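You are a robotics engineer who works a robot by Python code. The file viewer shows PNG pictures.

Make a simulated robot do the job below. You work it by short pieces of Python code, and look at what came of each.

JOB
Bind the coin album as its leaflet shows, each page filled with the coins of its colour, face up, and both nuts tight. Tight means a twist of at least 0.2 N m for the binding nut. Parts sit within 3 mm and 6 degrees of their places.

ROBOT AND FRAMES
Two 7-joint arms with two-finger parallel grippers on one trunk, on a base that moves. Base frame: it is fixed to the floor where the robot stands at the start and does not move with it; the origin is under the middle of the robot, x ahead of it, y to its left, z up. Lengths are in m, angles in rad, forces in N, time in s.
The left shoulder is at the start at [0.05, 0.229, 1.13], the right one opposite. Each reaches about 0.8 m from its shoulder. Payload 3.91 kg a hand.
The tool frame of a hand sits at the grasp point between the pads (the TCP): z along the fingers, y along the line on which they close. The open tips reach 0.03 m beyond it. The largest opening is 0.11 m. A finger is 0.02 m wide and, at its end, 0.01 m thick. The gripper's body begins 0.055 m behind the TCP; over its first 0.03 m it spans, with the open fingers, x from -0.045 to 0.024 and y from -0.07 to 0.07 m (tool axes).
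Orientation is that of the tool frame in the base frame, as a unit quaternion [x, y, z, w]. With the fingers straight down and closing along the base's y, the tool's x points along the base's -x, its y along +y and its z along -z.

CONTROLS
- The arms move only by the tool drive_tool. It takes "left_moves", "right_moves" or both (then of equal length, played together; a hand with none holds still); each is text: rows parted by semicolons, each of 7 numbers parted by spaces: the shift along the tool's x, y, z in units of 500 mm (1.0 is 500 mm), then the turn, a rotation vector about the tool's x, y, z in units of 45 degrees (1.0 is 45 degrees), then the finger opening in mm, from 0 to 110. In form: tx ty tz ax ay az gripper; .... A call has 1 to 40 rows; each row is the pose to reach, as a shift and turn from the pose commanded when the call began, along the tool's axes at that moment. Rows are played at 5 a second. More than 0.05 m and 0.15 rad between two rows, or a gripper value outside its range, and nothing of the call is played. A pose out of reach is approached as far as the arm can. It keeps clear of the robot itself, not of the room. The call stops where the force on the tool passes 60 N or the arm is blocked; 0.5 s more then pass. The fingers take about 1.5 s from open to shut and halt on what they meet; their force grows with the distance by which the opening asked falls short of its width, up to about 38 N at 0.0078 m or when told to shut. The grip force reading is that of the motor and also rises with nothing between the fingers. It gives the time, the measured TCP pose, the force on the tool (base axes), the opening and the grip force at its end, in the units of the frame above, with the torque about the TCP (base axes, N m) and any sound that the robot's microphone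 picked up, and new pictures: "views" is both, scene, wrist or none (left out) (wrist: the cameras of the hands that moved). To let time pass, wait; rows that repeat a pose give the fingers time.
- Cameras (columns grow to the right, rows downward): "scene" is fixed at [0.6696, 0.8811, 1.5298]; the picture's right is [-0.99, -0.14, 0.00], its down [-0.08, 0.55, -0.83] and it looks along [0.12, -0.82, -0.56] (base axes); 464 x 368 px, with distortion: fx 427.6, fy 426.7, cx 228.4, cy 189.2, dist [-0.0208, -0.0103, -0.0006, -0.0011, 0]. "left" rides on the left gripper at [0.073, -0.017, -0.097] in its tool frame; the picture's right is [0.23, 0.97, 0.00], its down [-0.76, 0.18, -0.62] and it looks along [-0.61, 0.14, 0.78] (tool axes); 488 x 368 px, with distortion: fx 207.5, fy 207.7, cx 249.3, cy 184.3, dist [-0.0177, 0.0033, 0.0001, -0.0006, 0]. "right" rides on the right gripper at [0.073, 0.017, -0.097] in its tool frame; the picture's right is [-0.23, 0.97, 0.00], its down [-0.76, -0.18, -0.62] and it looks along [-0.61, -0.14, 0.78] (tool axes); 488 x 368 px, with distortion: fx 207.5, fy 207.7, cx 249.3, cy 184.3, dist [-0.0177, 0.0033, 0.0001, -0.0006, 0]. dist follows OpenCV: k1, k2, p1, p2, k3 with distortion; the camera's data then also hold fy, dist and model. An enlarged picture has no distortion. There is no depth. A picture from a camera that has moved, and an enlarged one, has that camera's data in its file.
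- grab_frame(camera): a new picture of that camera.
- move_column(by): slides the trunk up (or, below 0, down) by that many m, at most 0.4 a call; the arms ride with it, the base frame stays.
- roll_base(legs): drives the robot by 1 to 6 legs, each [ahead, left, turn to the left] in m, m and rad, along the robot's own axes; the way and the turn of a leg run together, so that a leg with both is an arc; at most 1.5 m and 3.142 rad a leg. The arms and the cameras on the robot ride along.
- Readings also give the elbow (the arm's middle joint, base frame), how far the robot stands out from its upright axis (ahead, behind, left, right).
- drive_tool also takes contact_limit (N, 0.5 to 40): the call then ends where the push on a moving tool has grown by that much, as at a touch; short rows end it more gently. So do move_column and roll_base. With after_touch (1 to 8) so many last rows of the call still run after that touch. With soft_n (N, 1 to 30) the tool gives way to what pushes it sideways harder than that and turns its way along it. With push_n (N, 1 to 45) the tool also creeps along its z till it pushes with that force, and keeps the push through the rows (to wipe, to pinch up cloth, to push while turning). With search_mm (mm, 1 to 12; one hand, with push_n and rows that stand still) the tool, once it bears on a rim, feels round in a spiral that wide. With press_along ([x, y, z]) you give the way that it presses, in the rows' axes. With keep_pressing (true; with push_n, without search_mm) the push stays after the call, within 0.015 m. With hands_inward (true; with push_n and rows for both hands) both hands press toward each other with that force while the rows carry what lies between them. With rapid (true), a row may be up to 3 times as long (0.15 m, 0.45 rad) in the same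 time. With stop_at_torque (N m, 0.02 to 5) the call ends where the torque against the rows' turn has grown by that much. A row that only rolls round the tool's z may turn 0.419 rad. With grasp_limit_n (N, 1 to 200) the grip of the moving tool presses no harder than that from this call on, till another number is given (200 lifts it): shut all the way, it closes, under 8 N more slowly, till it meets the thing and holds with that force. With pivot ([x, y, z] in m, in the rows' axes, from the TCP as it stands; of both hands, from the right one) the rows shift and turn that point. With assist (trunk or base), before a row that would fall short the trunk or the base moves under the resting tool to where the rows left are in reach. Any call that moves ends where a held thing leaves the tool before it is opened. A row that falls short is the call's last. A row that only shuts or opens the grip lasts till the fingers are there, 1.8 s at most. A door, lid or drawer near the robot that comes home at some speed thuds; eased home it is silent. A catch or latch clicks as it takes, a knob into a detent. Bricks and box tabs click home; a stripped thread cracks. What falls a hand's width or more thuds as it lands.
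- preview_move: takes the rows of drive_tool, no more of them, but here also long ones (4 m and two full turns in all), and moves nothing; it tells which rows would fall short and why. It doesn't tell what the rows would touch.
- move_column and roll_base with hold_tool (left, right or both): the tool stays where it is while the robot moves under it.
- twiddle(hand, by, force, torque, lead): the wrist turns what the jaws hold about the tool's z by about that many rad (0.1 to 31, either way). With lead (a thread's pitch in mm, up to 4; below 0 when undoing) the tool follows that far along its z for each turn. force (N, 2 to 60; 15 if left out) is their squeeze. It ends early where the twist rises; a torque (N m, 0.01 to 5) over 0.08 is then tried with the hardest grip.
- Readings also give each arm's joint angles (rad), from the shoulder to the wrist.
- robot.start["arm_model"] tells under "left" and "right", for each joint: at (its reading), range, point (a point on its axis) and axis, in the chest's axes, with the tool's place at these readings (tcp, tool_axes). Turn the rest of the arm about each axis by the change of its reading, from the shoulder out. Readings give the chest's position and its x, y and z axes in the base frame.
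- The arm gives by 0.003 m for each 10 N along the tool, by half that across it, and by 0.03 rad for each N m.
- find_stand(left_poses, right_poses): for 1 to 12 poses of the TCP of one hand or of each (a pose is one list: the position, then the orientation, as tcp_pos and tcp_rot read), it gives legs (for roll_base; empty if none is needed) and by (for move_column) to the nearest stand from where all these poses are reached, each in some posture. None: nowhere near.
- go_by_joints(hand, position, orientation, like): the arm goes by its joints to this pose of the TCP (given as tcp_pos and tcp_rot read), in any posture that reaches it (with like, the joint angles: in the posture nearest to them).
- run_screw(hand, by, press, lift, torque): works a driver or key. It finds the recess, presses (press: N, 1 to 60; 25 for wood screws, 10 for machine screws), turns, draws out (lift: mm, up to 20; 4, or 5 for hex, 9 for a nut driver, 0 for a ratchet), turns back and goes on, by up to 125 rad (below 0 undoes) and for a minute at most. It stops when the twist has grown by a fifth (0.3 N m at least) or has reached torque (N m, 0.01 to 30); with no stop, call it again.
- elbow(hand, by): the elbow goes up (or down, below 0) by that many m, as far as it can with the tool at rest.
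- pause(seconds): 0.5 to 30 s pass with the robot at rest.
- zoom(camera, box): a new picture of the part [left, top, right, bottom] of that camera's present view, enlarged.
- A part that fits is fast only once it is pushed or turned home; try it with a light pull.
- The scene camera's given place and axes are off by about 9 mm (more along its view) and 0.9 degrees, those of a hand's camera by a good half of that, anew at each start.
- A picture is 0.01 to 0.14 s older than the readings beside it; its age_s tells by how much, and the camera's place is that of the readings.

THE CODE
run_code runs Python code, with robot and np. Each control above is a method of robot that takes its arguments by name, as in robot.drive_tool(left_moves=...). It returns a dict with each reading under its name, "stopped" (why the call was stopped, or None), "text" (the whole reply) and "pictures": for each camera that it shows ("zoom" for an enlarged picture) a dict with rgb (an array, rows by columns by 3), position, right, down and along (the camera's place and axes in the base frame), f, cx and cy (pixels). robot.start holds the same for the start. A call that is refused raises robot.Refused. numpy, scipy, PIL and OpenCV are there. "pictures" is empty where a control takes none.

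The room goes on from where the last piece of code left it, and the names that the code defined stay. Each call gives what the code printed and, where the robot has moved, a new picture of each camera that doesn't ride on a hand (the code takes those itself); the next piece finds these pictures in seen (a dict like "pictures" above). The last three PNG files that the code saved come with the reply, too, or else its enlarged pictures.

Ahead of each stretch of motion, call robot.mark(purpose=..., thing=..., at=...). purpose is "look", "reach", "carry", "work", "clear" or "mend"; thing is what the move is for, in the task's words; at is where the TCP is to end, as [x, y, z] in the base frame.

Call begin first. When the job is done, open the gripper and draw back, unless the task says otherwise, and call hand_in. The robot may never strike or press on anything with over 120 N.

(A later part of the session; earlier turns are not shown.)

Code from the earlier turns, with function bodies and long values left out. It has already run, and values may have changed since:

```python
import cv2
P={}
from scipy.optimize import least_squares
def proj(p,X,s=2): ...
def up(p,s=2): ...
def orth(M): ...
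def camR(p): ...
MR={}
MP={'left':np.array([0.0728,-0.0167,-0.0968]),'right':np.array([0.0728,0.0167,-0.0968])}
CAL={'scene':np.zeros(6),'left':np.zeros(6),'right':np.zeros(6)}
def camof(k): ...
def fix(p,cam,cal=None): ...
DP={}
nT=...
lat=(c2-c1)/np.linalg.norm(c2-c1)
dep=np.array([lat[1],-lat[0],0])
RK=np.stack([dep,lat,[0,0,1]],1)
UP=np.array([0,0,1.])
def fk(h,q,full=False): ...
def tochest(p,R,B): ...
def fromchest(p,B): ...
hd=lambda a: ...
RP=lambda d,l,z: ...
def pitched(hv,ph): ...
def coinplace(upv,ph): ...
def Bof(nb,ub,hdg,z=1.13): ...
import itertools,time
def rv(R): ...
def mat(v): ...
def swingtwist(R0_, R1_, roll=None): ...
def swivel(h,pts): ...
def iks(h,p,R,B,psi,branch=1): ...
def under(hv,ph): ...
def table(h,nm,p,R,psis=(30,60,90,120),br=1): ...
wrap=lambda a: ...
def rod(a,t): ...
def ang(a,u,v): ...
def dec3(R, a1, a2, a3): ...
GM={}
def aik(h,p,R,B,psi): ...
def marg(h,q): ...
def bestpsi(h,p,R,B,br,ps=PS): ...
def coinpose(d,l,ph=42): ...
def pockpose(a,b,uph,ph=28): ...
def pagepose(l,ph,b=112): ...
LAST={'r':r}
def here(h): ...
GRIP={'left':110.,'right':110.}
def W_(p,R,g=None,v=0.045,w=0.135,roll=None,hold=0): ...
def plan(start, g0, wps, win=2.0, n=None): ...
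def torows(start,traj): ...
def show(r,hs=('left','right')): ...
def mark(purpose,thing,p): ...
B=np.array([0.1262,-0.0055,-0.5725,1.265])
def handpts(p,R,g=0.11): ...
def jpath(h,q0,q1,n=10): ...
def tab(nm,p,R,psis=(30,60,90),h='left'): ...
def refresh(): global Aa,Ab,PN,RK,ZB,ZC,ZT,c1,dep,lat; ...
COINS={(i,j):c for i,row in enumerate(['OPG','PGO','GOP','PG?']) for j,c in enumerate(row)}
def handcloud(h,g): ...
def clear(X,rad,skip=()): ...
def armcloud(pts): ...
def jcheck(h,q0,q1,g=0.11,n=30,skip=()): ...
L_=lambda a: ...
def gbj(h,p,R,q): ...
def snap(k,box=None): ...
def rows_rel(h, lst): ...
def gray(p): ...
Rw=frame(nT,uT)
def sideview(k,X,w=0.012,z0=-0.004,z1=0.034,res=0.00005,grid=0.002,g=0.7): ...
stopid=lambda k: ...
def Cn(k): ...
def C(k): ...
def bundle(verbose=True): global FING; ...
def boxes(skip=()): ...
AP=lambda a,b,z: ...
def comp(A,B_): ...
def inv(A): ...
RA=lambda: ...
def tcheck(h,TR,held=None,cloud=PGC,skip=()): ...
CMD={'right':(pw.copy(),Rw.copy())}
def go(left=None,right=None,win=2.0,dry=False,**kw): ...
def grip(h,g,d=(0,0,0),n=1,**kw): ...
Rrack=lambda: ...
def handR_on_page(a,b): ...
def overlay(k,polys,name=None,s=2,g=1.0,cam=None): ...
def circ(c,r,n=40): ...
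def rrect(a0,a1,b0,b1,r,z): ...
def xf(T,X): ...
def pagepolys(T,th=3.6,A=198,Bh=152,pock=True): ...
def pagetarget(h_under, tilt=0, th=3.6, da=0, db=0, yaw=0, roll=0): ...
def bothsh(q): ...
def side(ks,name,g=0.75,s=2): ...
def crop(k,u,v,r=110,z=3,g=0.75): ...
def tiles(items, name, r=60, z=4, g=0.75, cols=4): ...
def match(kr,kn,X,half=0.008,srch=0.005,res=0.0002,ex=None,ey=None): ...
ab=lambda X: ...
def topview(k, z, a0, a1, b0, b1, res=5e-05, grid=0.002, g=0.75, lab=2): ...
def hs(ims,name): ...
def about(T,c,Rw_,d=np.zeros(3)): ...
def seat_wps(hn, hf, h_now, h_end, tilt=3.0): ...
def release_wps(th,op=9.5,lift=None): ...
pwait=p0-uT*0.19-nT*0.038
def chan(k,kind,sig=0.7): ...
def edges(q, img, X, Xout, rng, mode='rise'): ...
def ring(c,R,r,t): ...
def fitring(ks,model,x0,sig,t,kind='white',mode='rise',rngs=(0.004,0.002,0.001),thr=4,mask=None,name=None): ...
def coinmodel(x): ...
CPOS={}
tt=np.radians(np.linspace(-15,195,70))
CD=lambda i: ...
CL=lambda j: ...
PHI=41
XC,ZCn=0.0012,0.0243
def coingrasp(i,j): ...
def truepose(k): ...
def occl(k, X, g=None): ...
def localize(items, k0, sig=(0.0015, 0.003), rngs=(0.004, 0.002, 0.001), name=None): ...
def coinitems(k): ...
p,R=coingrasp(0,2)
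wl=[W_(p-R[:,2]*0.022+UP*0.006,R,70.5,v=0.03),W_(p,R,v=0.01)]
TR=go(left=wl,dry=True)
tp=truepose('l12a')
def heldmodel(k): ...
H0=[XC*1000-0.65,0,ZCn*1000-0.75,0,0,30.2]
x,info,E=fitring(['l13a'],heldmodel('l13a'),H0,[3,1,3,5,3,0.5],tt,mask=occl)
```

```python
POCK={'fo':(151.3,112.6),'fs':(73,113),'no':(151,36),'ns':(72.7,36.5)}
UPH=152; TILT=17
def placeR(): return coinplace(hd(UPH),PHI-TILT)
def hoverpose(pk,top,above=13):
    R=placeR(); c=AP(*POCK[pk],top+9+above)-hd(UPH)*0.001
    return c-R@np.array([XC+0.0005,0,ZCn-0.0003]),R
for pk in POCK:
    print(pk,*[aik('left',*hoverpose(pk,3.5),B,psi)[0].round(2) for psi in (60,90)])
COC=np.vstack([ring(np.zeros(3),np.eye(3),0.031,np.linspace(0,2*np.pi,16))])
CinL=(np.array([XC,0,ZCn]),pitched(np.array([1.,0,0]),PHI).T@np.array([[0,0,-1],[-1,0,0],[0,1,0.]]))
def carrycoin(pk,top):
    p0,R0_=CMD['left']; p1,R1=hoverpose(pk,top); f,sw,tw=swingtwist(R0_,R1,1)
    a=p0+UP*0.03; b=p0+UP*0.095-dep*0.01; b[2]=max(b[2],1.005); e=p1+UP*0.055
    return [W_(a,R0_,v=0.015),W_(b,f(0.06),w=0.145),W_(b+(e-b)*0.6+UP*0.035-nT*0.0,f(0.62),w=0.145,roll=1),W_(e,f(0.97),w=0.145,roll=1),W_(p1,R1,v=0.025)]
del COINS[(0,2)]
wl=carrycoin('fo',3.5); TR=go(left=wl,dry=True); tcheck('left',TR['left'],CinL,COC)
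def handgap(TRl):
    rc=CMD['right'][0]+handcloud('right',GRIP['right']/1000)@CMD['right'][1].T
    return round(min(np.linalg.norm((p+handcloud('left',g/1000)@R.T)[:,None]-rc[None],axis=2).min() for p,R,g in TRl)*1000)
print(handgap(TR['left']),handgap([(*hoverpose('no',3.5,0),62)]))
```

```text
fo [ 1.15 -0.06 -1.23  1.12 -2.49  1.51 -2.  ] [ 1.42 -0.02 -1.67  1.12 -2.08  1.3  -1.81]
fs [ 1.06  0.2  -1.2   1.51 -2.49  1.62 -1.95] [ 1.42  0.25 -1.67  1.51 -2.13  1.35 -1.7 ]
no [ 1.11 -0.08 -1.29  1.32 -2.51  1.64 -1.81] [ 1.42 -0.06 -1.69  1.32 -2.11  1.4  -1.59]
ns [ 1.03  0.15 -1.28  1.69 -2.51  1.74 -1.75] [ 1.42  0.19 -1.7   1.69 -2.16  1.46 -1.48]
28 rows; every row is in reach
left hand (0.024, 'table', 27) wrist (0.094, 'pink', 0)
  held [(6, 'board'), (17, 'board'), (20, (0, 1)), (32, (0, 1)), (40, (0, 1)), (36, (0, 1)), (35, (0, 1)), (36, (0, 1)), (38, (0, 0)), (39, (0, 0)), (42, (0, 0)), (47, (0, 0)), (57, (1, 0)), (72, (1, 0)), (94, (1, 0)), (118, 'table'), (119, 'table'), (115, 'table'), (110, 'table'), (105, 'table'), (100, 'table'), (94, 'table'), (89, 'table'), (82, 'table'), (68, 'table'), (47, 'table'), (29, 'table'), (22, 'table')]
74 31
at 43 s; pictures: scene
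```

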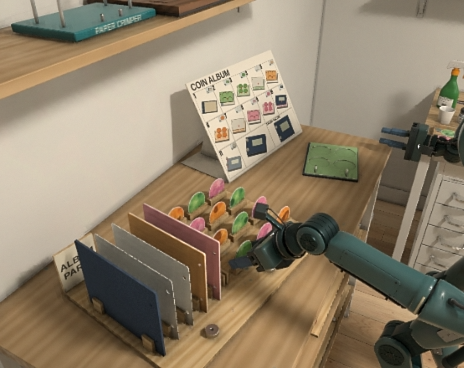

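```python
mark('carry','green coin',wl[-1]['p'])
r=go(left=wl); print(r['left_elbow'])
snap('l14'); snap('l14a',[165,90,345,230]); up(P['l14']).save('a.png')
t360=np.radians(np.linspace(0,360,120))
x,info,E=fitring(['l14a'],heldmodel('l14a'),[1.2,0,23,0,0,30.3],[3,1,3,5,3,0.5],t360,mask=occl); print(x.round(2),info)
overlay('l14a',[(ring(*heldmodel('l14a')(x),t360),(0,0,255)),(ring(AP(*POCK['fo'],3.5),np.eye(3),0.033,t360),(255,0,0))],'b.png'); up(P['l14a']).save('c.png')
```

```text
t 49.7 stopped None chest z 1.1784
  left [0.5723, -0.3617, 0.9107] F [0.2, 0.4, -1.1] T [0.02, 0.01, -0.02] w 0.0624 gf 11.1 q [1.264, -0.028, -1.419, 1.131, -2.311, 1.435, -1.904]
  NOTE ["left joints allow a turn about the tool's z of: [1.222, -5.061]"]
  left rows 28, miss mm [-1.4  1.5 -1.1] deg [-0.09 -0.09 -0.3 ]
[0.525, -0.0268, 1.0892]
[ 1.26  0.17 22.82  1.13  0.05 30.3 ] {'n': 85, 'med': 0.45, 'inl': 64}
at 50 s; pictures: scene, a.png, b.png, c.png
```

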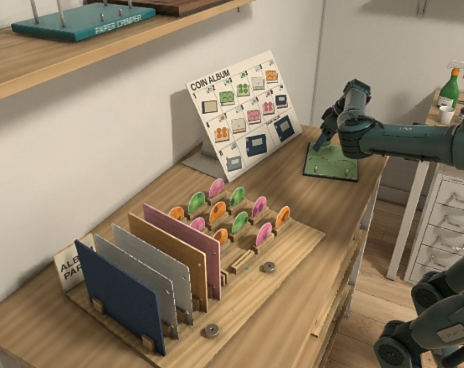

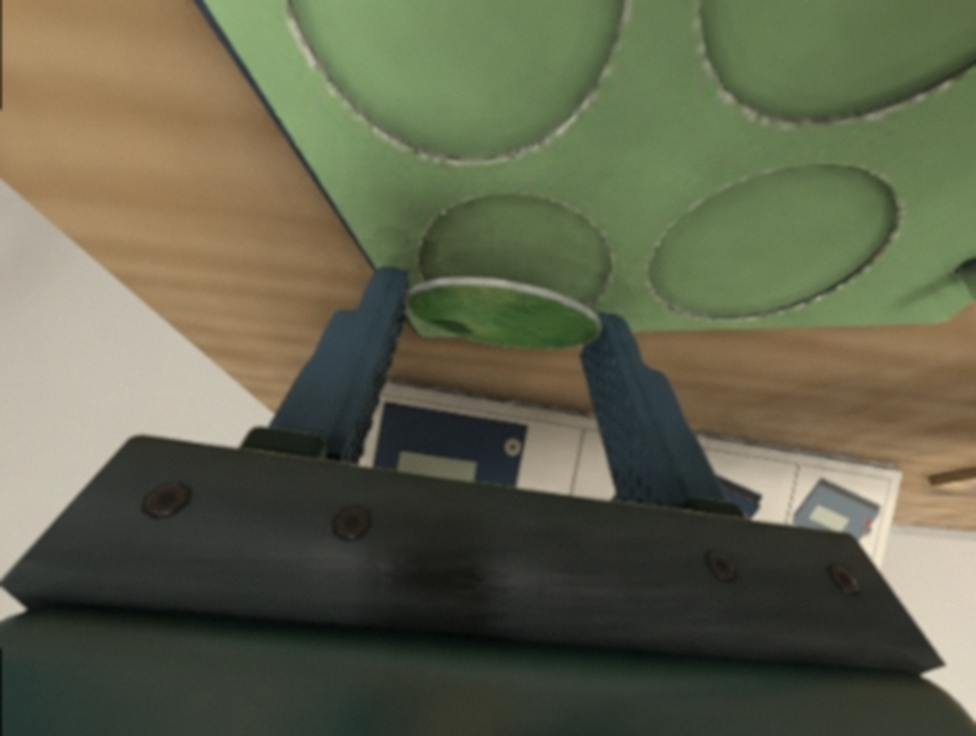

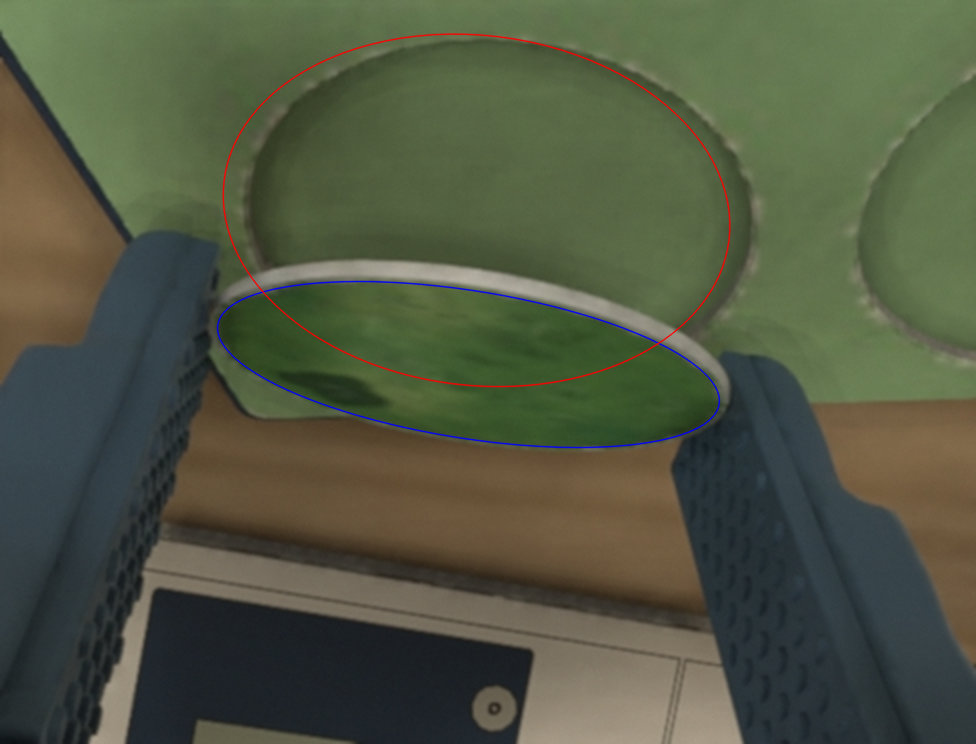

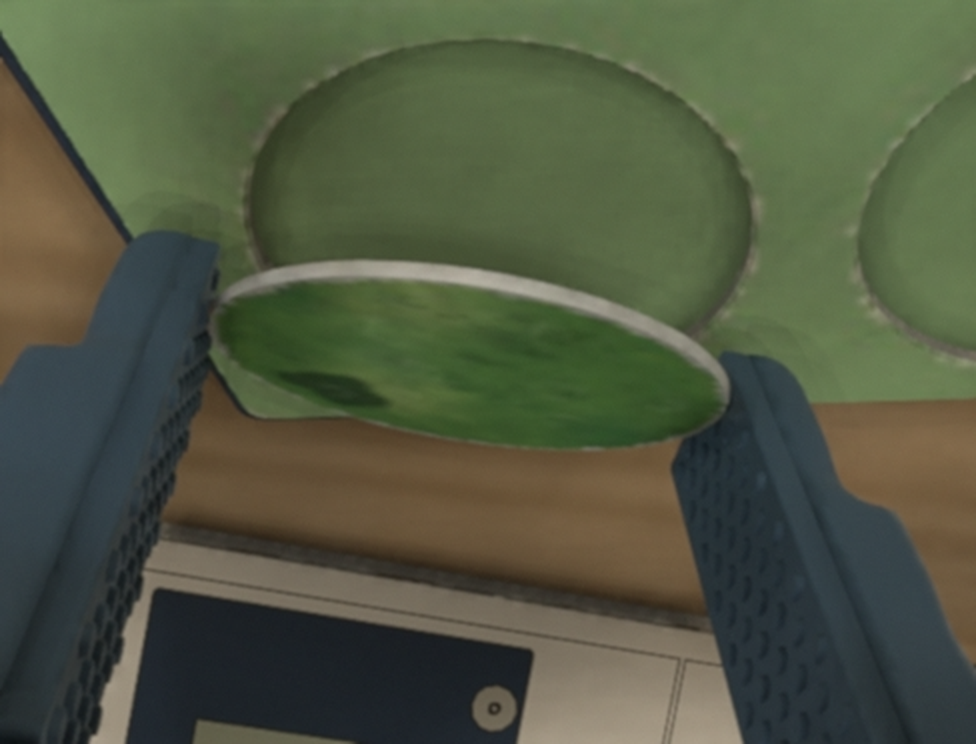

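```python
def nocoin(k,X,held):
    if held is None: return np.ones(len(X),bool)
    c,R,r=held; o=C(k)['position']; D=X-o; ok=np.ones(len(X),bool)
    for dz in (0,-0.0022):
        cc=c+R[:,2]*dz; t=((cc-o)@R[:,2])/(D@R[:,2]); Y=o+D*t[:,None]; ok&=~((np.linalg.norm(Y-cc,axis=1)<0.033)&(t<1))
    return ok
PSP=np.array([78.3,76.5]); PC0=np.array([112,74.6])
PSG={'fo':(1,1),'fs':(-1,1),'no':(1,-1),'ns':(-1,-1)}
def pockring(x,pk):
    # x: centre a,b of the four pockets, top z, yaw deg, radius, tilts
    R=RA()@mat(np.radians([x[5],x[6],x[3]])); return AP(x[0],x[1],x[2])+R@np.r_[PSG[pk]*PSP/2000,0],R,x[4]/1000
def fitpockets(ks,top,held=None,filled=(),name=None,x0=None):
    x0=np.r_[PC0,top,0,33.2,0,0] if x0 is None else x0; x=x0.copy(); sig=np.array([3,3,2,1,0.15,0.15,0.15]); imgs={k:chan(k,'min') for k in ks}; Q={k:C(k) for k in ks}
    for rg in (0.005,0.003,0.0015,0.001):
        E=[]
        for k in ks:
            for pk in PSG:
                if pk in filled: continue
                c,R,r=pockring(x,pk); X=ring(c,R,r,t360); dist=(c-Q[k]['position'])@Q[k]['along']
                e,n,stg_,ok=edges(Q[k],imgs[k],X,ring(c,R,r*1.03,t360),max(rg*P[k]['f']/dist,1.6),'ridge'); ok&=(stg_>4)&occl(k,X)&nocoin(k,X,held)
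                E.append((k,pk,e,n,ok))
        f=lambda y:np.concatenate([np.sum((proj(Q[k],ring(*pockring(y,pk),t360),1)-e)*n,1)[ok]/0.8 for k,pk,e,n,ok in E]+[(y-x0)/sig*2])
        s=least_squares(f,x,loss='cauchy',x_scale=sig); x=s.x
    res=np.abs(s.fun[:-7])*0.8; print('pockets',x.round(2),'n',len(res),'med %.2f'%np.median(res))
    if name: overlay(ks[0],[(ring(*pockring(x,pk),t360),(255,0,0)) for pk in PSG]+([(ring(*held,t360),(0,0,255))] if held else []),name)
    return x
snap('l14b',[130,0,470,200])
held=heldmodel('l14a')(x)
xp=fitpockets(['l14a','l14b'],3.5,held,name='a.png'); overlay('l14b',[(ring(*pockring(xp,pk),t360),(255,0,0)) for pk in PSG],'b.png')
cc=held[0]-held[1][:,2]*0.001; pc=pockring(xp,'fo')[0]
print('coin',ab(cc).round(2),'pocket',ab(pc).round(2),'tilt',np.degrees(np.arccos(held[1][2,2])))
print('cmd coin',ab(xf(CMD['left'],np.array([1.26+0.66,0.17,22.82+0.75])/1000)).round(2))
```

```text
pockets [108.84  74.86   4.21  -0.26  33.34  -0.02  -0.  ] n 272 med 0.43
coin [150.04 111.75  24.68] pocket [148.16 112.93   4.2 ] tilt 18.003487407892536
cmd coin [151.39 113.24  25.8 ]
at 50 s; pictures: a.png, b.png
```

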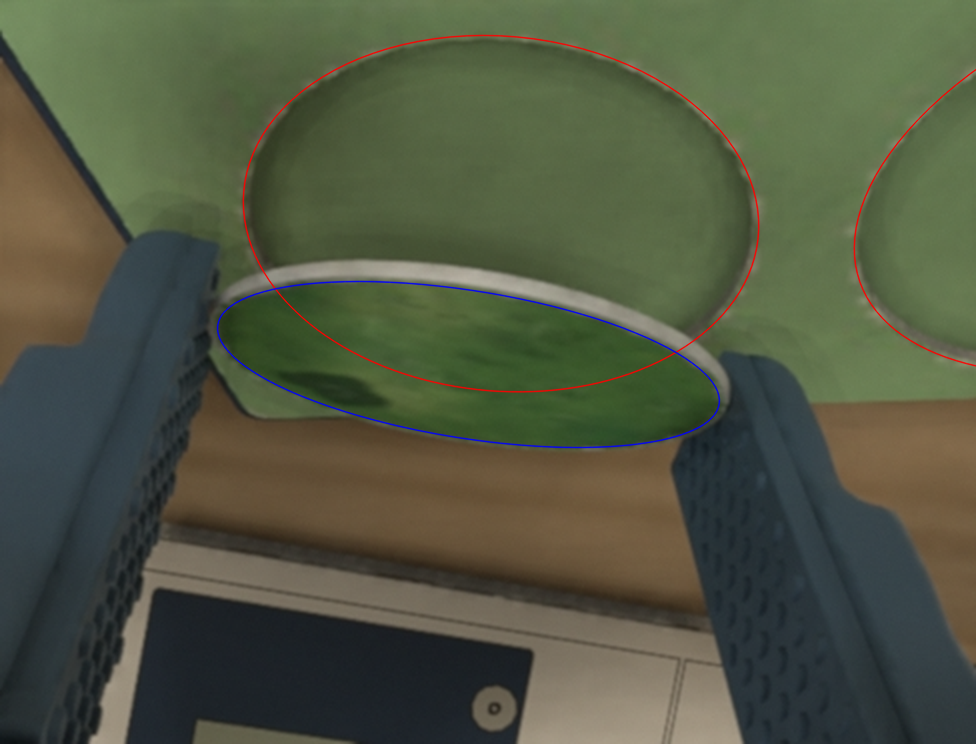

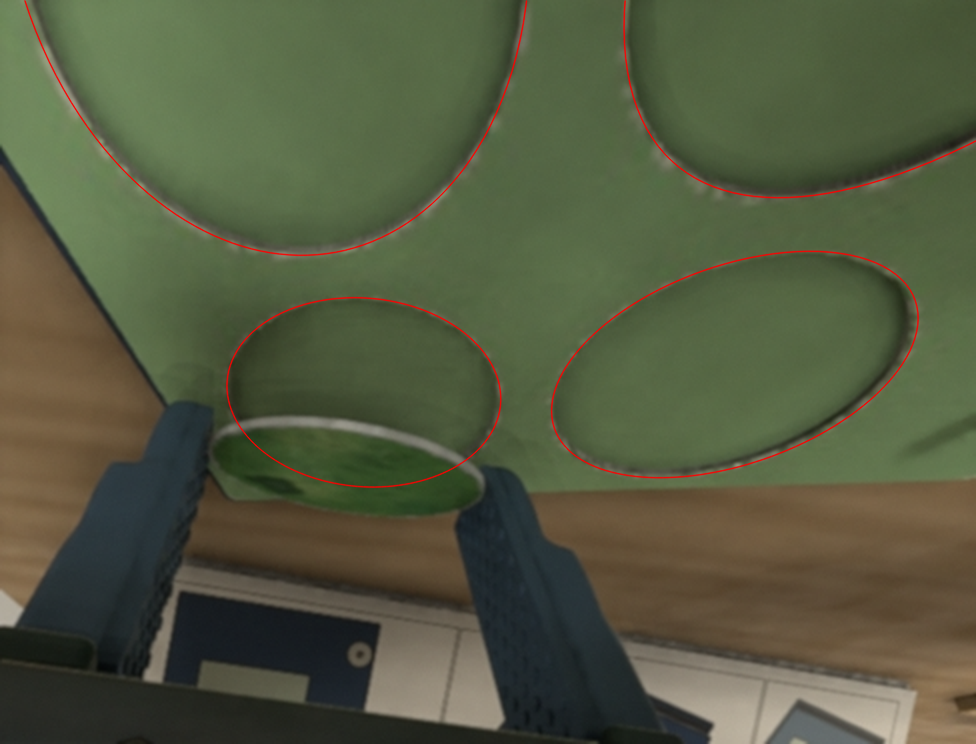

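```python
def coindelta(held,xp,pk,hgt=9.6):
    cc=held[0]-held[1][:,2]*0.001; pc=pockring(xp,pk)[0]
    return pc-hd(UPH)*0.001+UP*hgt/1000-cc
d=coindelta(held,xp,'fo'); print(RA().T@d*1000)
p0,R0_=CMD['left']; dh=d*[1,1,0]
r=go(left=[W_(p0+dh+UP*d[2]*0.4,R0_,v=0.005),W_(p0+d,R0_,v=0.005)],win=1)
snap('l15a',[165,90,345,230]); snap('l15b',[130,0,470,200])
x,info,E=fitring(['l15a'],heldmodel('l15a'),[1.2,0,23,0,0,30.3],[3,1,3,5,3,0.5],t360,mask=occl); print(x.round(2),info)
held=heldmodel('l15a')(x); xp=fitpockets(['l15a','l15b'],3.5,held,name='a.png'); print(RA().T@coindelta(held,xp,'fo')*1000)
```

```text
[ -1.4801   2.0991 -10.8815]
t 50.7 stopped None chest z 1.1784
  left [0.5744, -0.3598, 0.9005] F [0.5, 1.1, -0.4] T [0.0, 0.01, 0.02] w 0.0624 gf 10.2 q [1.25, -0.024, -1.429, 1.121, -2.32, 1.414, -1.906]
  NOTE ["left joints allow a turn about the tool's z of: [1.222, -5.061]"]
  left rows 4, miss mm [-1.2  1.1 -0.2] deg [-0.02 -0.07 -0.18]
[ 1.19  0.13 22.93  1.02 -0.02 30.29] {'n': 85, 'med': 0.51, 'inl': 67}
pockets [109.41  75.3    4.7   -0.12  33.27  -0.19   0.19] n 239 med 0.33
[ 0.0389  0.2734 -0.5798]
at 51 s; pictures: scene, a.png
```

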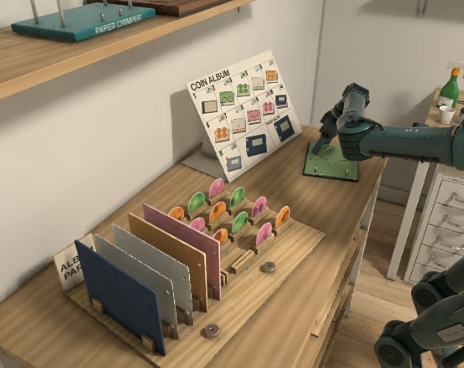

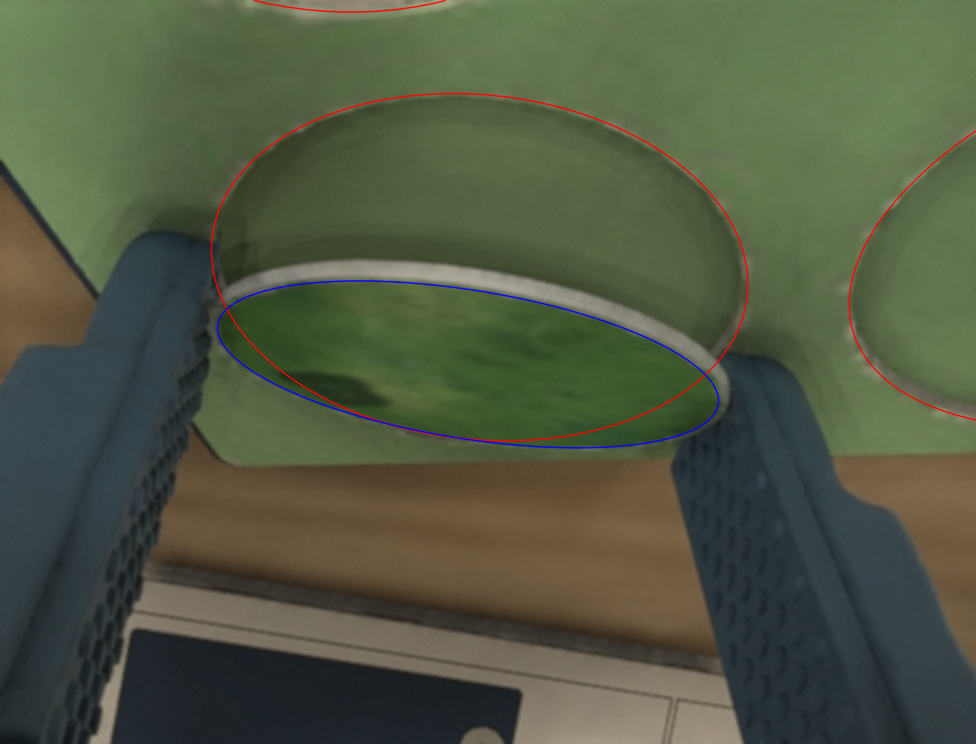

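```python
mark('clear','green coin',CMD['left'][0])
r=grip('left',69.5,-UP*0.0005,n=2)
snap('l16a',[165,90,345,230]); up(P['l16a']).save('a.png')
```

```text
t 51.5 stopped None chest z 1.1784
  left [0.5743, -0.3598, 0.9005] F [0.9, -0.3, 2.3] T [0.0, 0.0, -0.06] w 0.0694 gf 0.1 q [1.25, -0.024, -1.431, 1.121, -2.321, 1.414, -1.904]
  NOTE ["left joints allow a turn about the tool's z of: [1.222, -5.061]"]
at 52 s; pictures: scene, a.png
```

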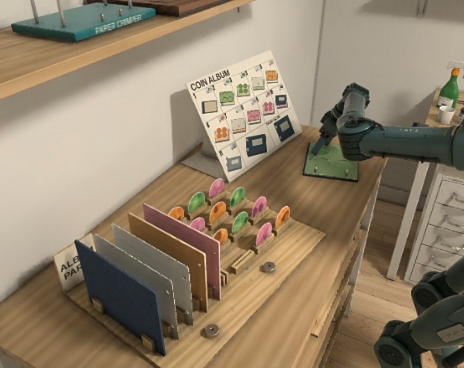

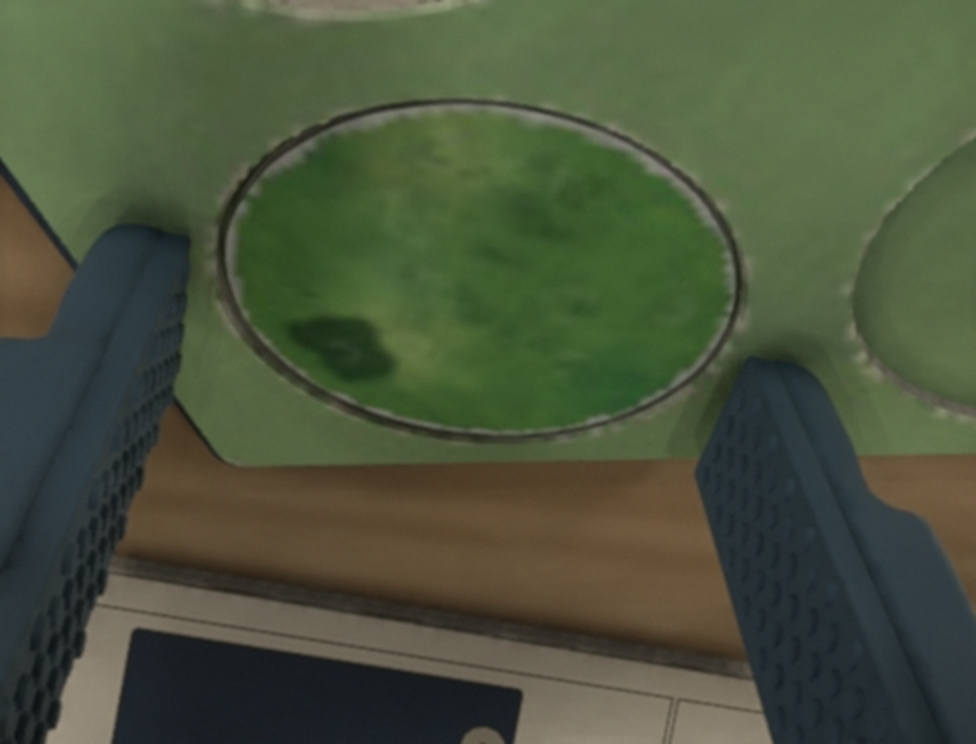

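```python
def handboxes(g):
    return [([-.010,g/2,-.055],[.010,g/2+.010,.030]),([-.010,-g/2-.010,-.055],[.010,-g/2,.030]),([-.011,g/2,-.055],[.011,g/2+.017,.002]),([-.011,-g/2-.017,-.055],[.011,-g/2,.002]),
            ([-.045,-.07,-.085],[.024,.07,-.055]),([-.048,-.07,-.125],[.03,.07,-.085]),([.055,-.045,-.125],[.097,.012,-.08])]
def coinclear(TR,skip=()):
    best=(9,)
    dense=[TR[0]]+[((a[0]*(1-s)+b[0]*s),orth(a[1]*(1-s)+b[1]*s),b[2]) for a,b in zip(TR[:-1],TR[1:]) for s in(0.5,1)]
    for ij in COINS:
        if ij in skip: continue
        X=ring(RP(CD(ij[0]),CL(ij[1]),32.3),np.stack([-lat,UP,-dep],1),0.0315,np.radians(np.arange(-20,201,10)))
        for n_,(p,R,g) in enumerate(dense):
            Y=(X-p)@R
            for bi,(lo,hi) in enumerate(handboxes(g/1000)):
                d=np.linalg.norm(np.maximum(0,np.maximum(np.array(lo)-Y,Y-np.array(hi))),axis=1).min()
                if d<best[0]: best=(round(d,4),ij,'box',bi,'row',n_/2)
    return best
def tocoin(ij,first=None):
    p0,R0_=CMD['left']; p,R=coingrasp(*ij); pre=p-R[:,2]*0.02+UP*0.018; f,sw,tw=swingtwist(R0_,R,-1)
    e=pre+UP*0.07-dep*0.012; b=p0+UP*0.06
    return [W_(p0+UP*0.02,R0_,70.5,v=0.02),W_(b,f(0.04),w=0.145),W_(b+(e-b)*0.45+UP*0.04,f(0.42),w=0.145,roll=-1),W_(e,f(0.97),w=0.145,roll=-1),W_(pre,R,v=0.03)]
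for ij in COINS:
    p,R=coingrasp(*ij); print(ij,COINS[ij],coinclear([(p-R[:,2]*0.02+UP*0.018,R,70),(p,R,70)],(ij,)))
wl=tocoin((1,1)); TR=go(left=wl,dry=True); tcheck('left',TR['left']); print(coinclear(TR['left']),handgap(TR['left']))
```

```text
(0, 0) O (np.float64(0.0031), (0, 1), 'box', 1, 'row', 1.0)
(0, 1) P (np.float64(0.0034), (0, 0), 'box', 0, 'row', 1.0)
(1, 0) P (np.float64(0.0036), (1, 1), 'box', 1, 'row', 1.0)
(1, 1) G (np.float64(0.0035), (1, 0), 'box', 0, 'row', 1.0)
(1, 2) O (np.float64(0.0035), (1, 1), 'box', 0, 'row', 1.0)
(2, 0) G (np.float64(0.004), (2, 1), 'box', 1, 'row', 1.0)
(2, 1) O (np.float64(0.0035), (2, 2), 'box', 1, 'row', 1.0)
(2, 2) P (np.float64(0.0035), (2, 1), 'box', 0, 'row', 1.0)
(3, 0) P (np.float64(0.0044), (3, 1), 'box', 1, 'row', 1.0)
(3, 1) G (np.float64(0.0031), (3, 0), 'box', 0, 'row', 1.0)
(3, 2) O (np.float64(0.0038), (3, 1), 'box', 0, 'row', 1.0)
27 rows; every row is in reach
left hand (0.008, (1, 0), 26) wrist (0.079, (0, 1), 26)
(np.float64(0.0166), (1, 0), 'box', 0, 'row', 26.0) 76
at 52 s; pictures: scene
```

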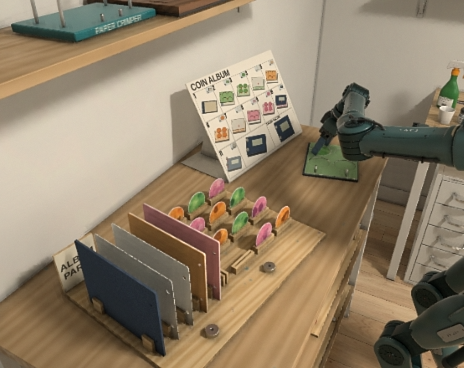

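```python
NP=[20]
def newk(c): NP[0]+=1; return '%s%d'%(c,NP[0])
def stage_coin(ij,wl,thing):
    mark('reach',thing,coingrasp(*ij)[0]); r=go(left=wl); print(r['left_elbow'])
    k=newk('l'); snap(k+'a',[130,0,380,200]); snap(k+'b',[200,0,488,240])
    localize(coinitems(k+'a')+coinitems(k+'b'),k+'a',name='a.png')
    tp=truepose(k+'a'); print('true-cmd',(RK.T@(tp[0]-CMD['left'][0])*1000).round(1),np.degrees(RK.T@rv(tp[1]@CMD['left'][1].T)).round(2))
    return tp
tp=stage_coin((1,1),wl,'green coin')
```

```text
t 57.4 stopped None chest z 1.1804
  left [0.7496, 0.1115, 0.9431] F [0.4, 0.3, -1.1] T [0.01, 0.02, -0.04] w 0.0694 gf 0.0 q [0.225, 1.625, -0.648, 2.053, -2.566, 0.569, 1.145]
  NOTE ["left joints allow a turn about the tool's z of: [4.538, -1.745]"]
  left rows 27, miss mm [-0.4 -0.3 -2.2] deg [ 0.09  0.12 -0.29]
[0.4698, 0.4111, 1.1885]
loc [0.7 0.4 0.3] [0.15 0.12 0.1 ] n 818 med 0.42 inl 706
true-cmd [-0.1 -1.4 -2.3] [-0.06 -0.03 -0.38]
at 57 s; pictures: scene, a.png
```

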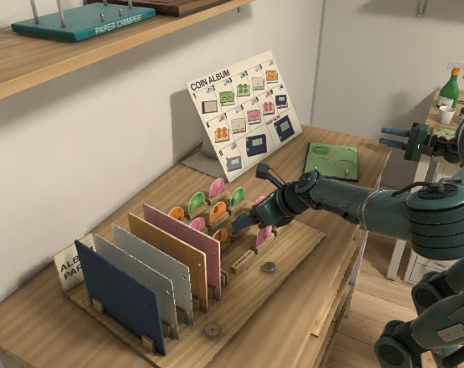

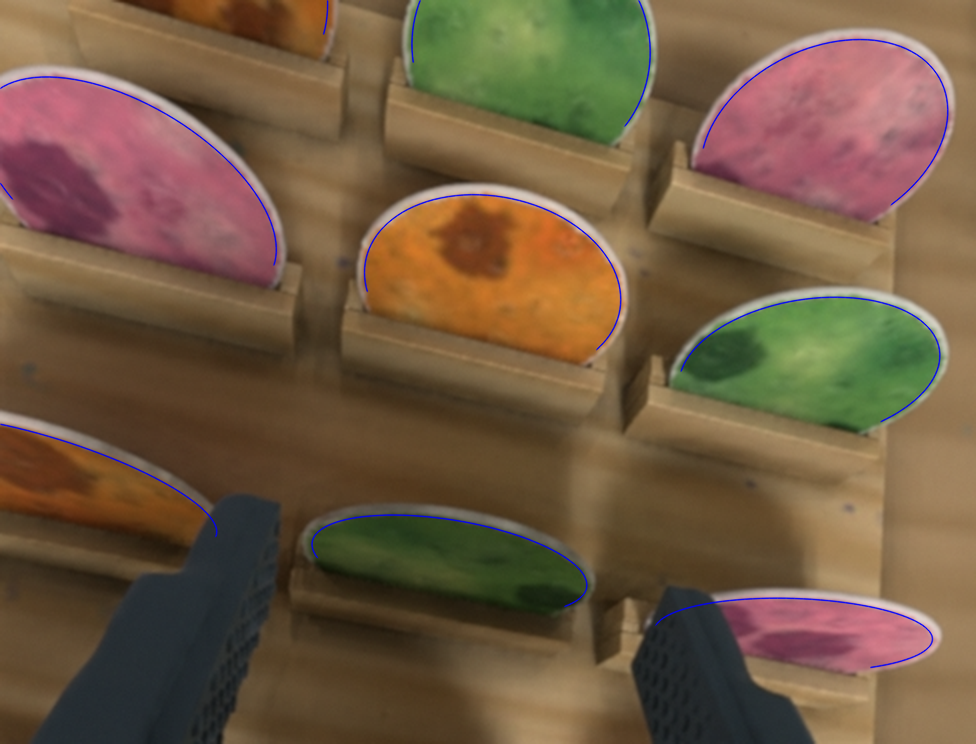

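```python
def simtraj(h,q,TRl,wts=np.ones(7),k=0.0,qr=None,kl=0.0,sub=4,trace=False):
    q=np.array(q,float); rg=GM[h]['rg']; out=[]; Wi=np.diag(1/np.array(wts,float))
    p0,R0_=fk(h,q); first=True
    prev=(fromchest(p0,B)[0],rod(UP,B[2])@R0_)
    for (p,R,g) in TRl:
        for s in np.arange(1,sub+1)/sub:
            pc,Rc=tochest(prev[0]*(1-s)+p*s,orth(prev[1]*(1-s)+R*s),B)
            for it in range(2):
                pp,RR,pts,axs=fk(h,q,True); e=np.r_[pc-pp,0.3*cv2.Rodrigues(Rc@RR.T)[0].ravel()]
                J=np.vstack([np.cross(axs,pp-pts).T,0.3*axs.T]); Jp=Wi@J.T@np.linalg.inv(J@Wi@J.T+1e-5*np.eye(6)); dq=Jp@e
                if it==0:
                    z=np.zeros(7)
                    if k: z+=k*(qr-q)
                    if kl: z+=kl*(np.maximum(0,rg[:,0]+0.5-q)-np.maximum(0,q-rg[:,1]+0.5))
                    dq+=(np.eye(7)-Jp@J)@z/sub
                q=np.clip(q+dq,rg[:,0],rg[:,1])
        prev=(p,R); out.append(q.copy())
    return np.array(out) if trace else q
def fkw(h,q): p,R=fk(h,np.array(q)); return fromchest(p,B)[0],rod(UP,B[2])@R
qB0=[1.25,-0.024,-1.431,1.121,-2.321,1.414,-1.904]; qB1=np.array([0.225,1.625,-0.648,2.053,-2.566,0.569,1.145])
TB=plan(fkw('left',qB0),70,wl)
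qA0=[-0.578,0.871,0.604,1.965,-2.169,0.846,0.042]; qA1=np.array([1.264,-0.028,-1.419,1.131,-2.311,1.435,-1.904])
sv_=CMD['left']; CMD['left']=coingrasp(0,2); TA=plan(CMD['left'],0,carrycoin('fo',3.5)); CMD['left']=sv_
qC0=[1.016,0.312,-2.15,1.997,-0.723,-1.735,-2.779]; qC1=np.array([1.148,1.005,-2.208,2.187,-1.04,-1.342,-2.552]); TC=plan(fkw('right',qC0),0,[W_(pwait,Rw)])
qD0=[-0.695,0.871,0.918,2.135,-2.032,1.052,0.059]; qD1=np.array([-0.576,0.871,0.602,1.969,-2.176,0.846,0.049]); TD=plan(fkw('left',qD0),0,[W_(*coingrasp(0,2),v=0.015)])
cases=[('left',qA0,TA,qA1),('left',qB0,TB,qB1),('right',qC0,TC,qC1),('left',qD0,TD,qD1)]
sw_=lambda h,q:np.degrees(swivel(h,fk(h,np.array(q),True)[2]))
print('real',[round(sw_(h,q1)) for h,_,_,q1 in cases],'from',[round(sw_(h,q0_)) for h,q0_,_,_ in cases])
for nm,kw in [('minnorm',{}),('lim',dict(kl=0.3)),('start.02',dict(k=0.02)),('start.1',dict(k=0.1)),('mid.05',dict(k=0.05,mid=1)),('wrist light',dict(wts=[1,1,1,1,.2,.2,.2])),('shoulder light',dict(wts=[.3,.3,.3,1,1,1,1]))]:
    o=[]
    for h,q0_,T_,q1 in cases:
        kk=dict(kw); m=kk.pop('mid',0); q=simtraj(h,q0_,T_,qr=GM[h]['rg'].mean(1) if m else GM[h]['at'],**kk); o.append((round(sw_(h,q)),round(float(np.abs(q-q1).max()),2)))
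    print(nm,o)
```

```text
real [73, 106, 111, 65] from [65, 73, 83, 62]
minnorm [(115, 2.59), (106, 0.04), (120, 0.2), (66, 0.02)]
lim [(115, 2.59), (105, 0.3), (115, 0.08), (65, 0.01)]
start.02 [(72, 0.02), (104, 0.39), (115, 0.08), (47, 0.22)]
start.1 [(79, 0.08), (103, 0.93), (103, 0.29), (9, 0.62)]
mid.05 [(116, 2.59), (104, 0.48), (110, 0.06), (63, 0.03)]
wrist light [(115, 2.59), (104, 0.68), (117, 0.13), (71, 0.08)]
shoulder light [(115, 2.59), (2, 1.53), (124, 0.29), (61, 0.05)]
at 57 s; pictures: none, as the robot has not moved
```

```python
def carry2(start,pk,top,sm=0.62,hi=0.035,out=0.0):
    p0,R0_=start; p1,R1=hoverpose(pk,top); f,sw,tw=swingtwist(R0_,R1,1)
    a=p0+UP*0.03; b=p0+UP*0.085-dep*0.01; e=p1+UP*0.055
    return [W_(a,R0_,v=0.015),W_(b,f(0.05),w=0.145),W_(b+(e-b)*0.55+UP*hi+nT*out,f(sm),w=0.145,roll=1),W_(e,f(0.97),w=0.145,roll=1),W_(p1,R1,v=0.025)]
def back2(start,ij,sm=0.42,hi=0.04,out=0.0):
    p0,R0_=start; p,R=coingrasp(*ij); pre=p-R[:,2]*0.02+UP*0.018; f,sw,tw=swingtwist(R0_,R,-1)
    e=pre+UP*0.06-dep*0.012; b=p0+UP*0.06
    return [W_(p0+UP*0.02,R0_,70.5,v=0.02),W_(b,f(0.04),w=0.145),W_(b+(e-b)*0.45+UP*hi+nT*out,f(sm),w=0.145,roll=-1),W_(e,f(0.97),w=0.145,roll=-1),W_(pre,R,v=0.03)]
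V=[{},dict(k=0.012,qr=GM['left']['at'],kl=0.1)]
def st_(q): return '%d%s'%(sw_('left',q),'F' if q[1]>1.45 else '')
t0=time.time()
for psi in (35,50,65):
    q0_=aik('left',*coingrasp(1,1),B,psi)[0]
    for sm in (0.3,0.55,0.8):
        T_=plan(coingrasp(1,1),0,carry2(coingrasp(1,1),'fs',3.5,sm,0.02))
        print('fwd',psi,sm,len(T_),[st_(simtraj('left',q0_,T_,sub=2,**v)) for v in V],end=' | ')
    print()
for psi in (45,60,75):
    s0=hoverpose('fs',3.5,0); q0_=aik('left',*s0,B,psi)[0]
    for sm in (0.2,0.45,0.7):
        T_=plan(s0,70,back2(s0,(2,0),sm,0.02))
        print('back',psi,sm,len(T_),[st_(simtraj('left',q0_,T_,sub=2,**v)) for v in V],end=' | ')
    print()
print(time.time()-t0)
```

```text
fwd 35 0.3 28 ['67', '74'] | fwd 35 0.55 28 ['64', '70'] | fwd 35 0.8 29 ['61', '66'] | 
fwd 50 0.3 28 ['71', '76'] | fwd 50 0.55 28 ['67', '72'] | fwd 50 0.8 29 ['63', '68'] | 
fwd 65 0.3 28 ['74', '78'] | fwd 65 0.55 28 ['70', '74'] | fwd 65 0.8 29 ['65', '69'] | 
back 45 0.2 27 ['7', '25'] | back 45 0.45 27 ['7', '27'] | back 45 0.7 27 ['22', '31'] | 
back 60 0.2 27 ['23', '46'] | back 60 0.45 27 ['18', '45'] | back 60 0.7 27 ['22', '47'] | 
back 75 0.2 27 ['69', '74'] | back 75 0.45 27 ['62', '70'] | back 75 0.7 27 ['54', '68'] | 
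7.4682981967926025
at 57 s; pictures: none, as the robot has not moved
```

```python
qn=np.array(LAST['r']['left_joint angles']); T0=fkw('left',qn)
for psi in (106,103,100,97,94,90,80,65): 
    q=aik('left',*T0,B,psi)[0]; print(psi,q.round(2),bothsh(q)[:3].round(2),fromchest(fk('left',q,True)[2],B)[3].round(3))
T_=plan(T0,70,[W_(*coingrasp(1,1),v=0.01)])
print([simtraj('left',qn,T_,**v).round(2) for v in V])
```

```text
106 [-2.88  1.52  2.46  2.05 -2.56  0.57  1.14] [ 0.27  1.62 -0.69] [0.472 0.413 1.187]
103 [-1.86  1.54  1.47  2.05 -2.53  0.6   1.07] [ 1.29  1.6  -1.68] [0.468 0.416 1.175]
100 [-0.98  1.51  0.61  2.05 -2.5   0.62  1.01] [ 2.17  1.63 -2.53] [0.464 0.418 1.163]
97 [-0.7   1.47  0.37  2.05 -2.48  0.65  0.94] [ 2.44  1.67 -2.77] [0.46  0.42  1.151]
94 [-0.58  1.43  0.28  2.05 -2.46  0.68  0.89] [ 2.56  1.71 -2.86] [0.455 0.421 1.138]
90 [-0.49  1.38  0.23  2.05 -2.44  0.72  0.81] [ 2.65  1.77 -2.91] [0.45  0.421 1.122]
80 [-0.37  1.23  0.21  2.05 -2.41  0.82  0.65] [ 2.77  1.91 -2.94] [0.436 0.417 1.08 ]
65 [-0.26  1.02  0.24  2.05 -2.4   0.97  0.43] [ 2.88  2.12 -2.9 ] [0.418 0.396 1.021]
[array([ 0.23,  1.49, -0.65,  1.96, -2.59,  0.58,  1.06]), array([ 0.3 ,  1.5 , -0.72,  1.96, -2.6 ,  0.58,  1.08])]
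at 57 s; pictures: none, as the robot has not moved
```

```python
CMD['left']=tp; p,R=coingrasp(1,1)
r=go(left=[W_(p-R[:,2]*0.012+UP*0.003,R,v=0.014),W_(p,R,v=0.008)],win=1.5)
if r['left_joint angles'][1]<1.55:
    r=robot.elbow(hand='left',by=-0.13); show(r,['left']); print(r['left_elbow'])
def loc_here():
    k=newk('l'); snap(k+'a',[130,0,380,200]); snap(k+'b',[200,0,488,240])
    localize(coinitems(k+'a')+coinitems(k+'b'),k+'a',name='a.png')
    tp=truepose(k+'a'); print('true-cmd',(RK.T@(tp[0]-CMD['left'][0])*1000).round(1),np.degrees(RK.T@rv(tp[1]@CMD['left'][1].T)).round(2)); return tp
tp=loc_here()
```

```text
t 58.9 stopped None chest z 1.1804
  left [0.7635, 0.1078, 0.9165] F [0.1, -0.4, -0.2] T [0.0, -0.07, 0.03] w 0.0694 gf 0.0 q [0.229, 1.499, -0.648, 1.963, -2.587, 0.59, 1.07]
  NOTE ["left joints allow a turn about the tool's z of: [4.014, -3.665]"]
  left rows 5, miss mm [-0.9  0.2  2.9] deg [0.12 0.18 0.18]
t 60.6 stopped None chest z 1.1802
  left [0.764, 0.1077, 0.9169] F [0.6, -0.4, 0.2] T [-0.01, 0.01, 0.03] w 0.0694 gf 0.0 q [-0.185, 1.014, 0.117, 1.963, -2.452, 0.899, 0.452]
[0.4283, 0.387, 1.0162]
loc [-1.5 -1.1  0.6] [0.06 0.24 0.01] n 620 med 0.51 inl 472
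true-cmd [0.6 0.9 2.7] [-0.19  0.12  0.1 ]
at 61 s; pictures: scene, a.png
```

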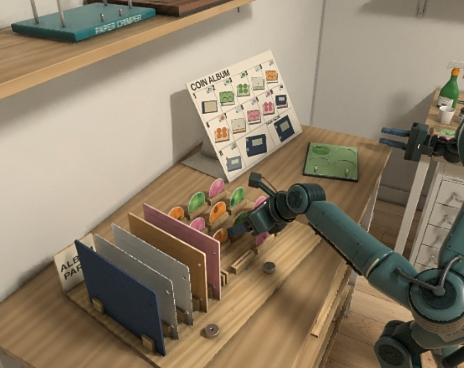

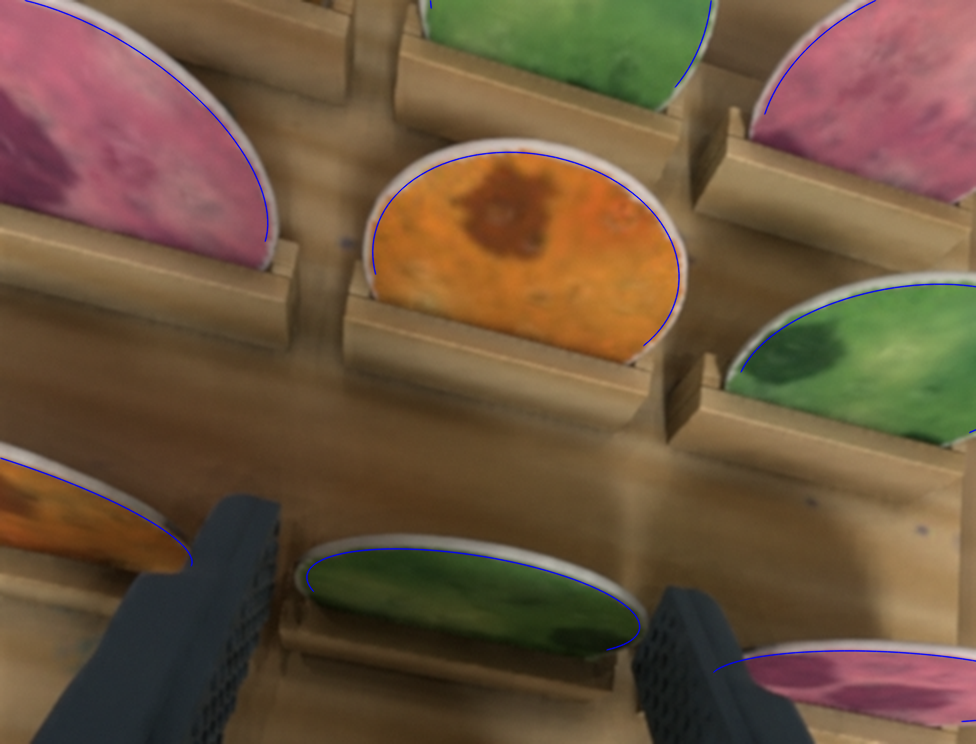

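```python
def fitheld(k=None,name=None,t=tt):
    if k is None: k=newk('l')+'a'; snap(k,[165,90,345,230])
    x,info,E=fitring([k],heldmodel(k),[1.0,0,23,0,0,30.3],[3,1,3,5,3,0.3],t,mask=occl); print('held',x.round(2),info)
    if name: overlay(k,[(ring(*heldmodel(k)(x),t),(0,0,255))],name)
    return x,heldmodel(k)(x)
def closecoin(ij,tp):
    p,R=coingrasp(*ij); d=p-tp[0]; p0,R0_=CMD['left']; q=p0+d
    rows=[(q,R0_,GRIP['left'])]*(1 if np.linalg.norm(d)>0.0012 else 0)+[(q,R0_,0)]*2
    r=robot.drive_tool(left_moves=torows((p0,R0_),rows),grasp_limit_n=13); GRIP['left']=62.4; CMD['left']=(p,R0_); show(r,['left']); return r
def go(left=None,right=None,win=2.0,dry=False,**kw):
    W={h:w for h,w in(('left',left),('right',right)) if w}; S={h:CMD[h] for h in W}
    N=max(len(plan(S[h],GRIP[h],W[h],win)) for h in W)
    TR={h:plan(S[h],GRIP[h],W[h],win,N) for h in W}
    assert N<=40,N
    # a hand that holds something keeps the order to shut
    args={h+'_moves':torows(S[h],[(p,R,0 if (HOLD[h] and all(w['g'] is None for w in W[h])) else g) for p,R,g in TR[h]]) for h in W}
    if dry:
        r=robot.preview_move(**args); print(N,'rows;',r['text']); return TR
    r=robot.drive_tool(**args,**kw); show(r,list(W))
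    for h in W:
        if any(w['g'] is not None for w in W[h]): HOLD[h]=False
        GRIP[h]=TR[h][-1][2]; p,R=here(h)
        print('  %s rows %d, miss mm'%(h,N),((p-W[h][-1]['p'])*1000).round(1),'deg',np.degrees(rv(R@W[h][-1]['R'].T)).round(2))
        short=r['stopped'] or np.linalg.norm(p-W[h][-1]['p'])>0.007
        CMD[h]=(p,R) if short else (W[h][-1]['p'],W[h][-1]['R'])
        if short: print('  CMD reset to measured')
    return r
HOLD={'left':False,'right':False}
def show(r,hs_=('left','right')):
    LAST['r']=r
    print('t',r['t'],'stopped',r['stopped'],'chest z',r['chest position'][2])
    for h in hs_:
        if h+'_tcp_pos' in r: print(' ',h,r[h+'_tcp_pos'],'F',r[h+'_wrist_force'],'T',r[h+'_wrist_torque'],'w',r[h+'_gripper_width'],'gf',r[h+'_grip_force'],'q',r[h+'_joint angles'],'swivel %d'%sw_(h,r[h+'_joint angles']))
    ex=[l for l in r['text'].split('\n') if not l.startswith(('t:','left_','right_','trunk','robot x','stands','chest','left joints allow','right joints allow'))]
    if ex: print('  NOTE',ex)
r=closecoin((1,1),tp); HOLD['left']=True
x,held=fitheld(name='a.png')
del COINS[(1,1)]
wl=carry2(CMD['left'],'fs',3.5,0.6,0.03); TR=go(left=wl,dry=True); tcheck('left',TR['left'],CinL,COC); print(coinclear(TR['left']),handgap(TR['left']))
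print([st_(simtraj('left',LAST['r']['left_joint angles'],TR['left'],**v)) for v in V])
```

```text
t 61.8 stopped None chest z 1.1802
  left [0.7644, 0.1056, 0.914] F [-0.5, 0.0, 0.1] T [0.01, -0.01, -0.02] w 0.0622 gf 10.9 q [-0.183, 1.009, 0.108, 1.962, -2.461, 0.895, 0.456] swivel 66
held [ 0.67  0.24 21.85  1.16 -0.98 30.32] {'n': 70, 'med': 0.51, 'inl': 54}
28 rows; every row is in reach
left hand (0.008, (1, 2), 0) wrist (0.048, (0, 1), 0)
  held [(6, 'board'), (16, 'board'), (19, (1, 2)), (29, (1, 0)), (35, (1, 0)), (31, (1, 0)), (27, (1, 0)), (28, (1, 0)), (29, (1, 0)), (30, (1, 0)), (32, (1, 0)), (40, (1, 0)), (53, (1, 0)), (68, (1, 0)), (85, (1, 0)), (102, (1, 0)), (110, 'table'), (107, 'table'), (103, 'table'), (99, 'table'), (95, 'table'), (91, 'table'), (86, 'table'), (81, 'table'), (68, 'table'), (47, 'table'), (29, 'table'), (22, 'table')]
(np.float64(0.0073), (1, 0), 'box', 0, 'row', 0.0) 129
['69', '73']
at 62 s; pictures: scene, a.png
```

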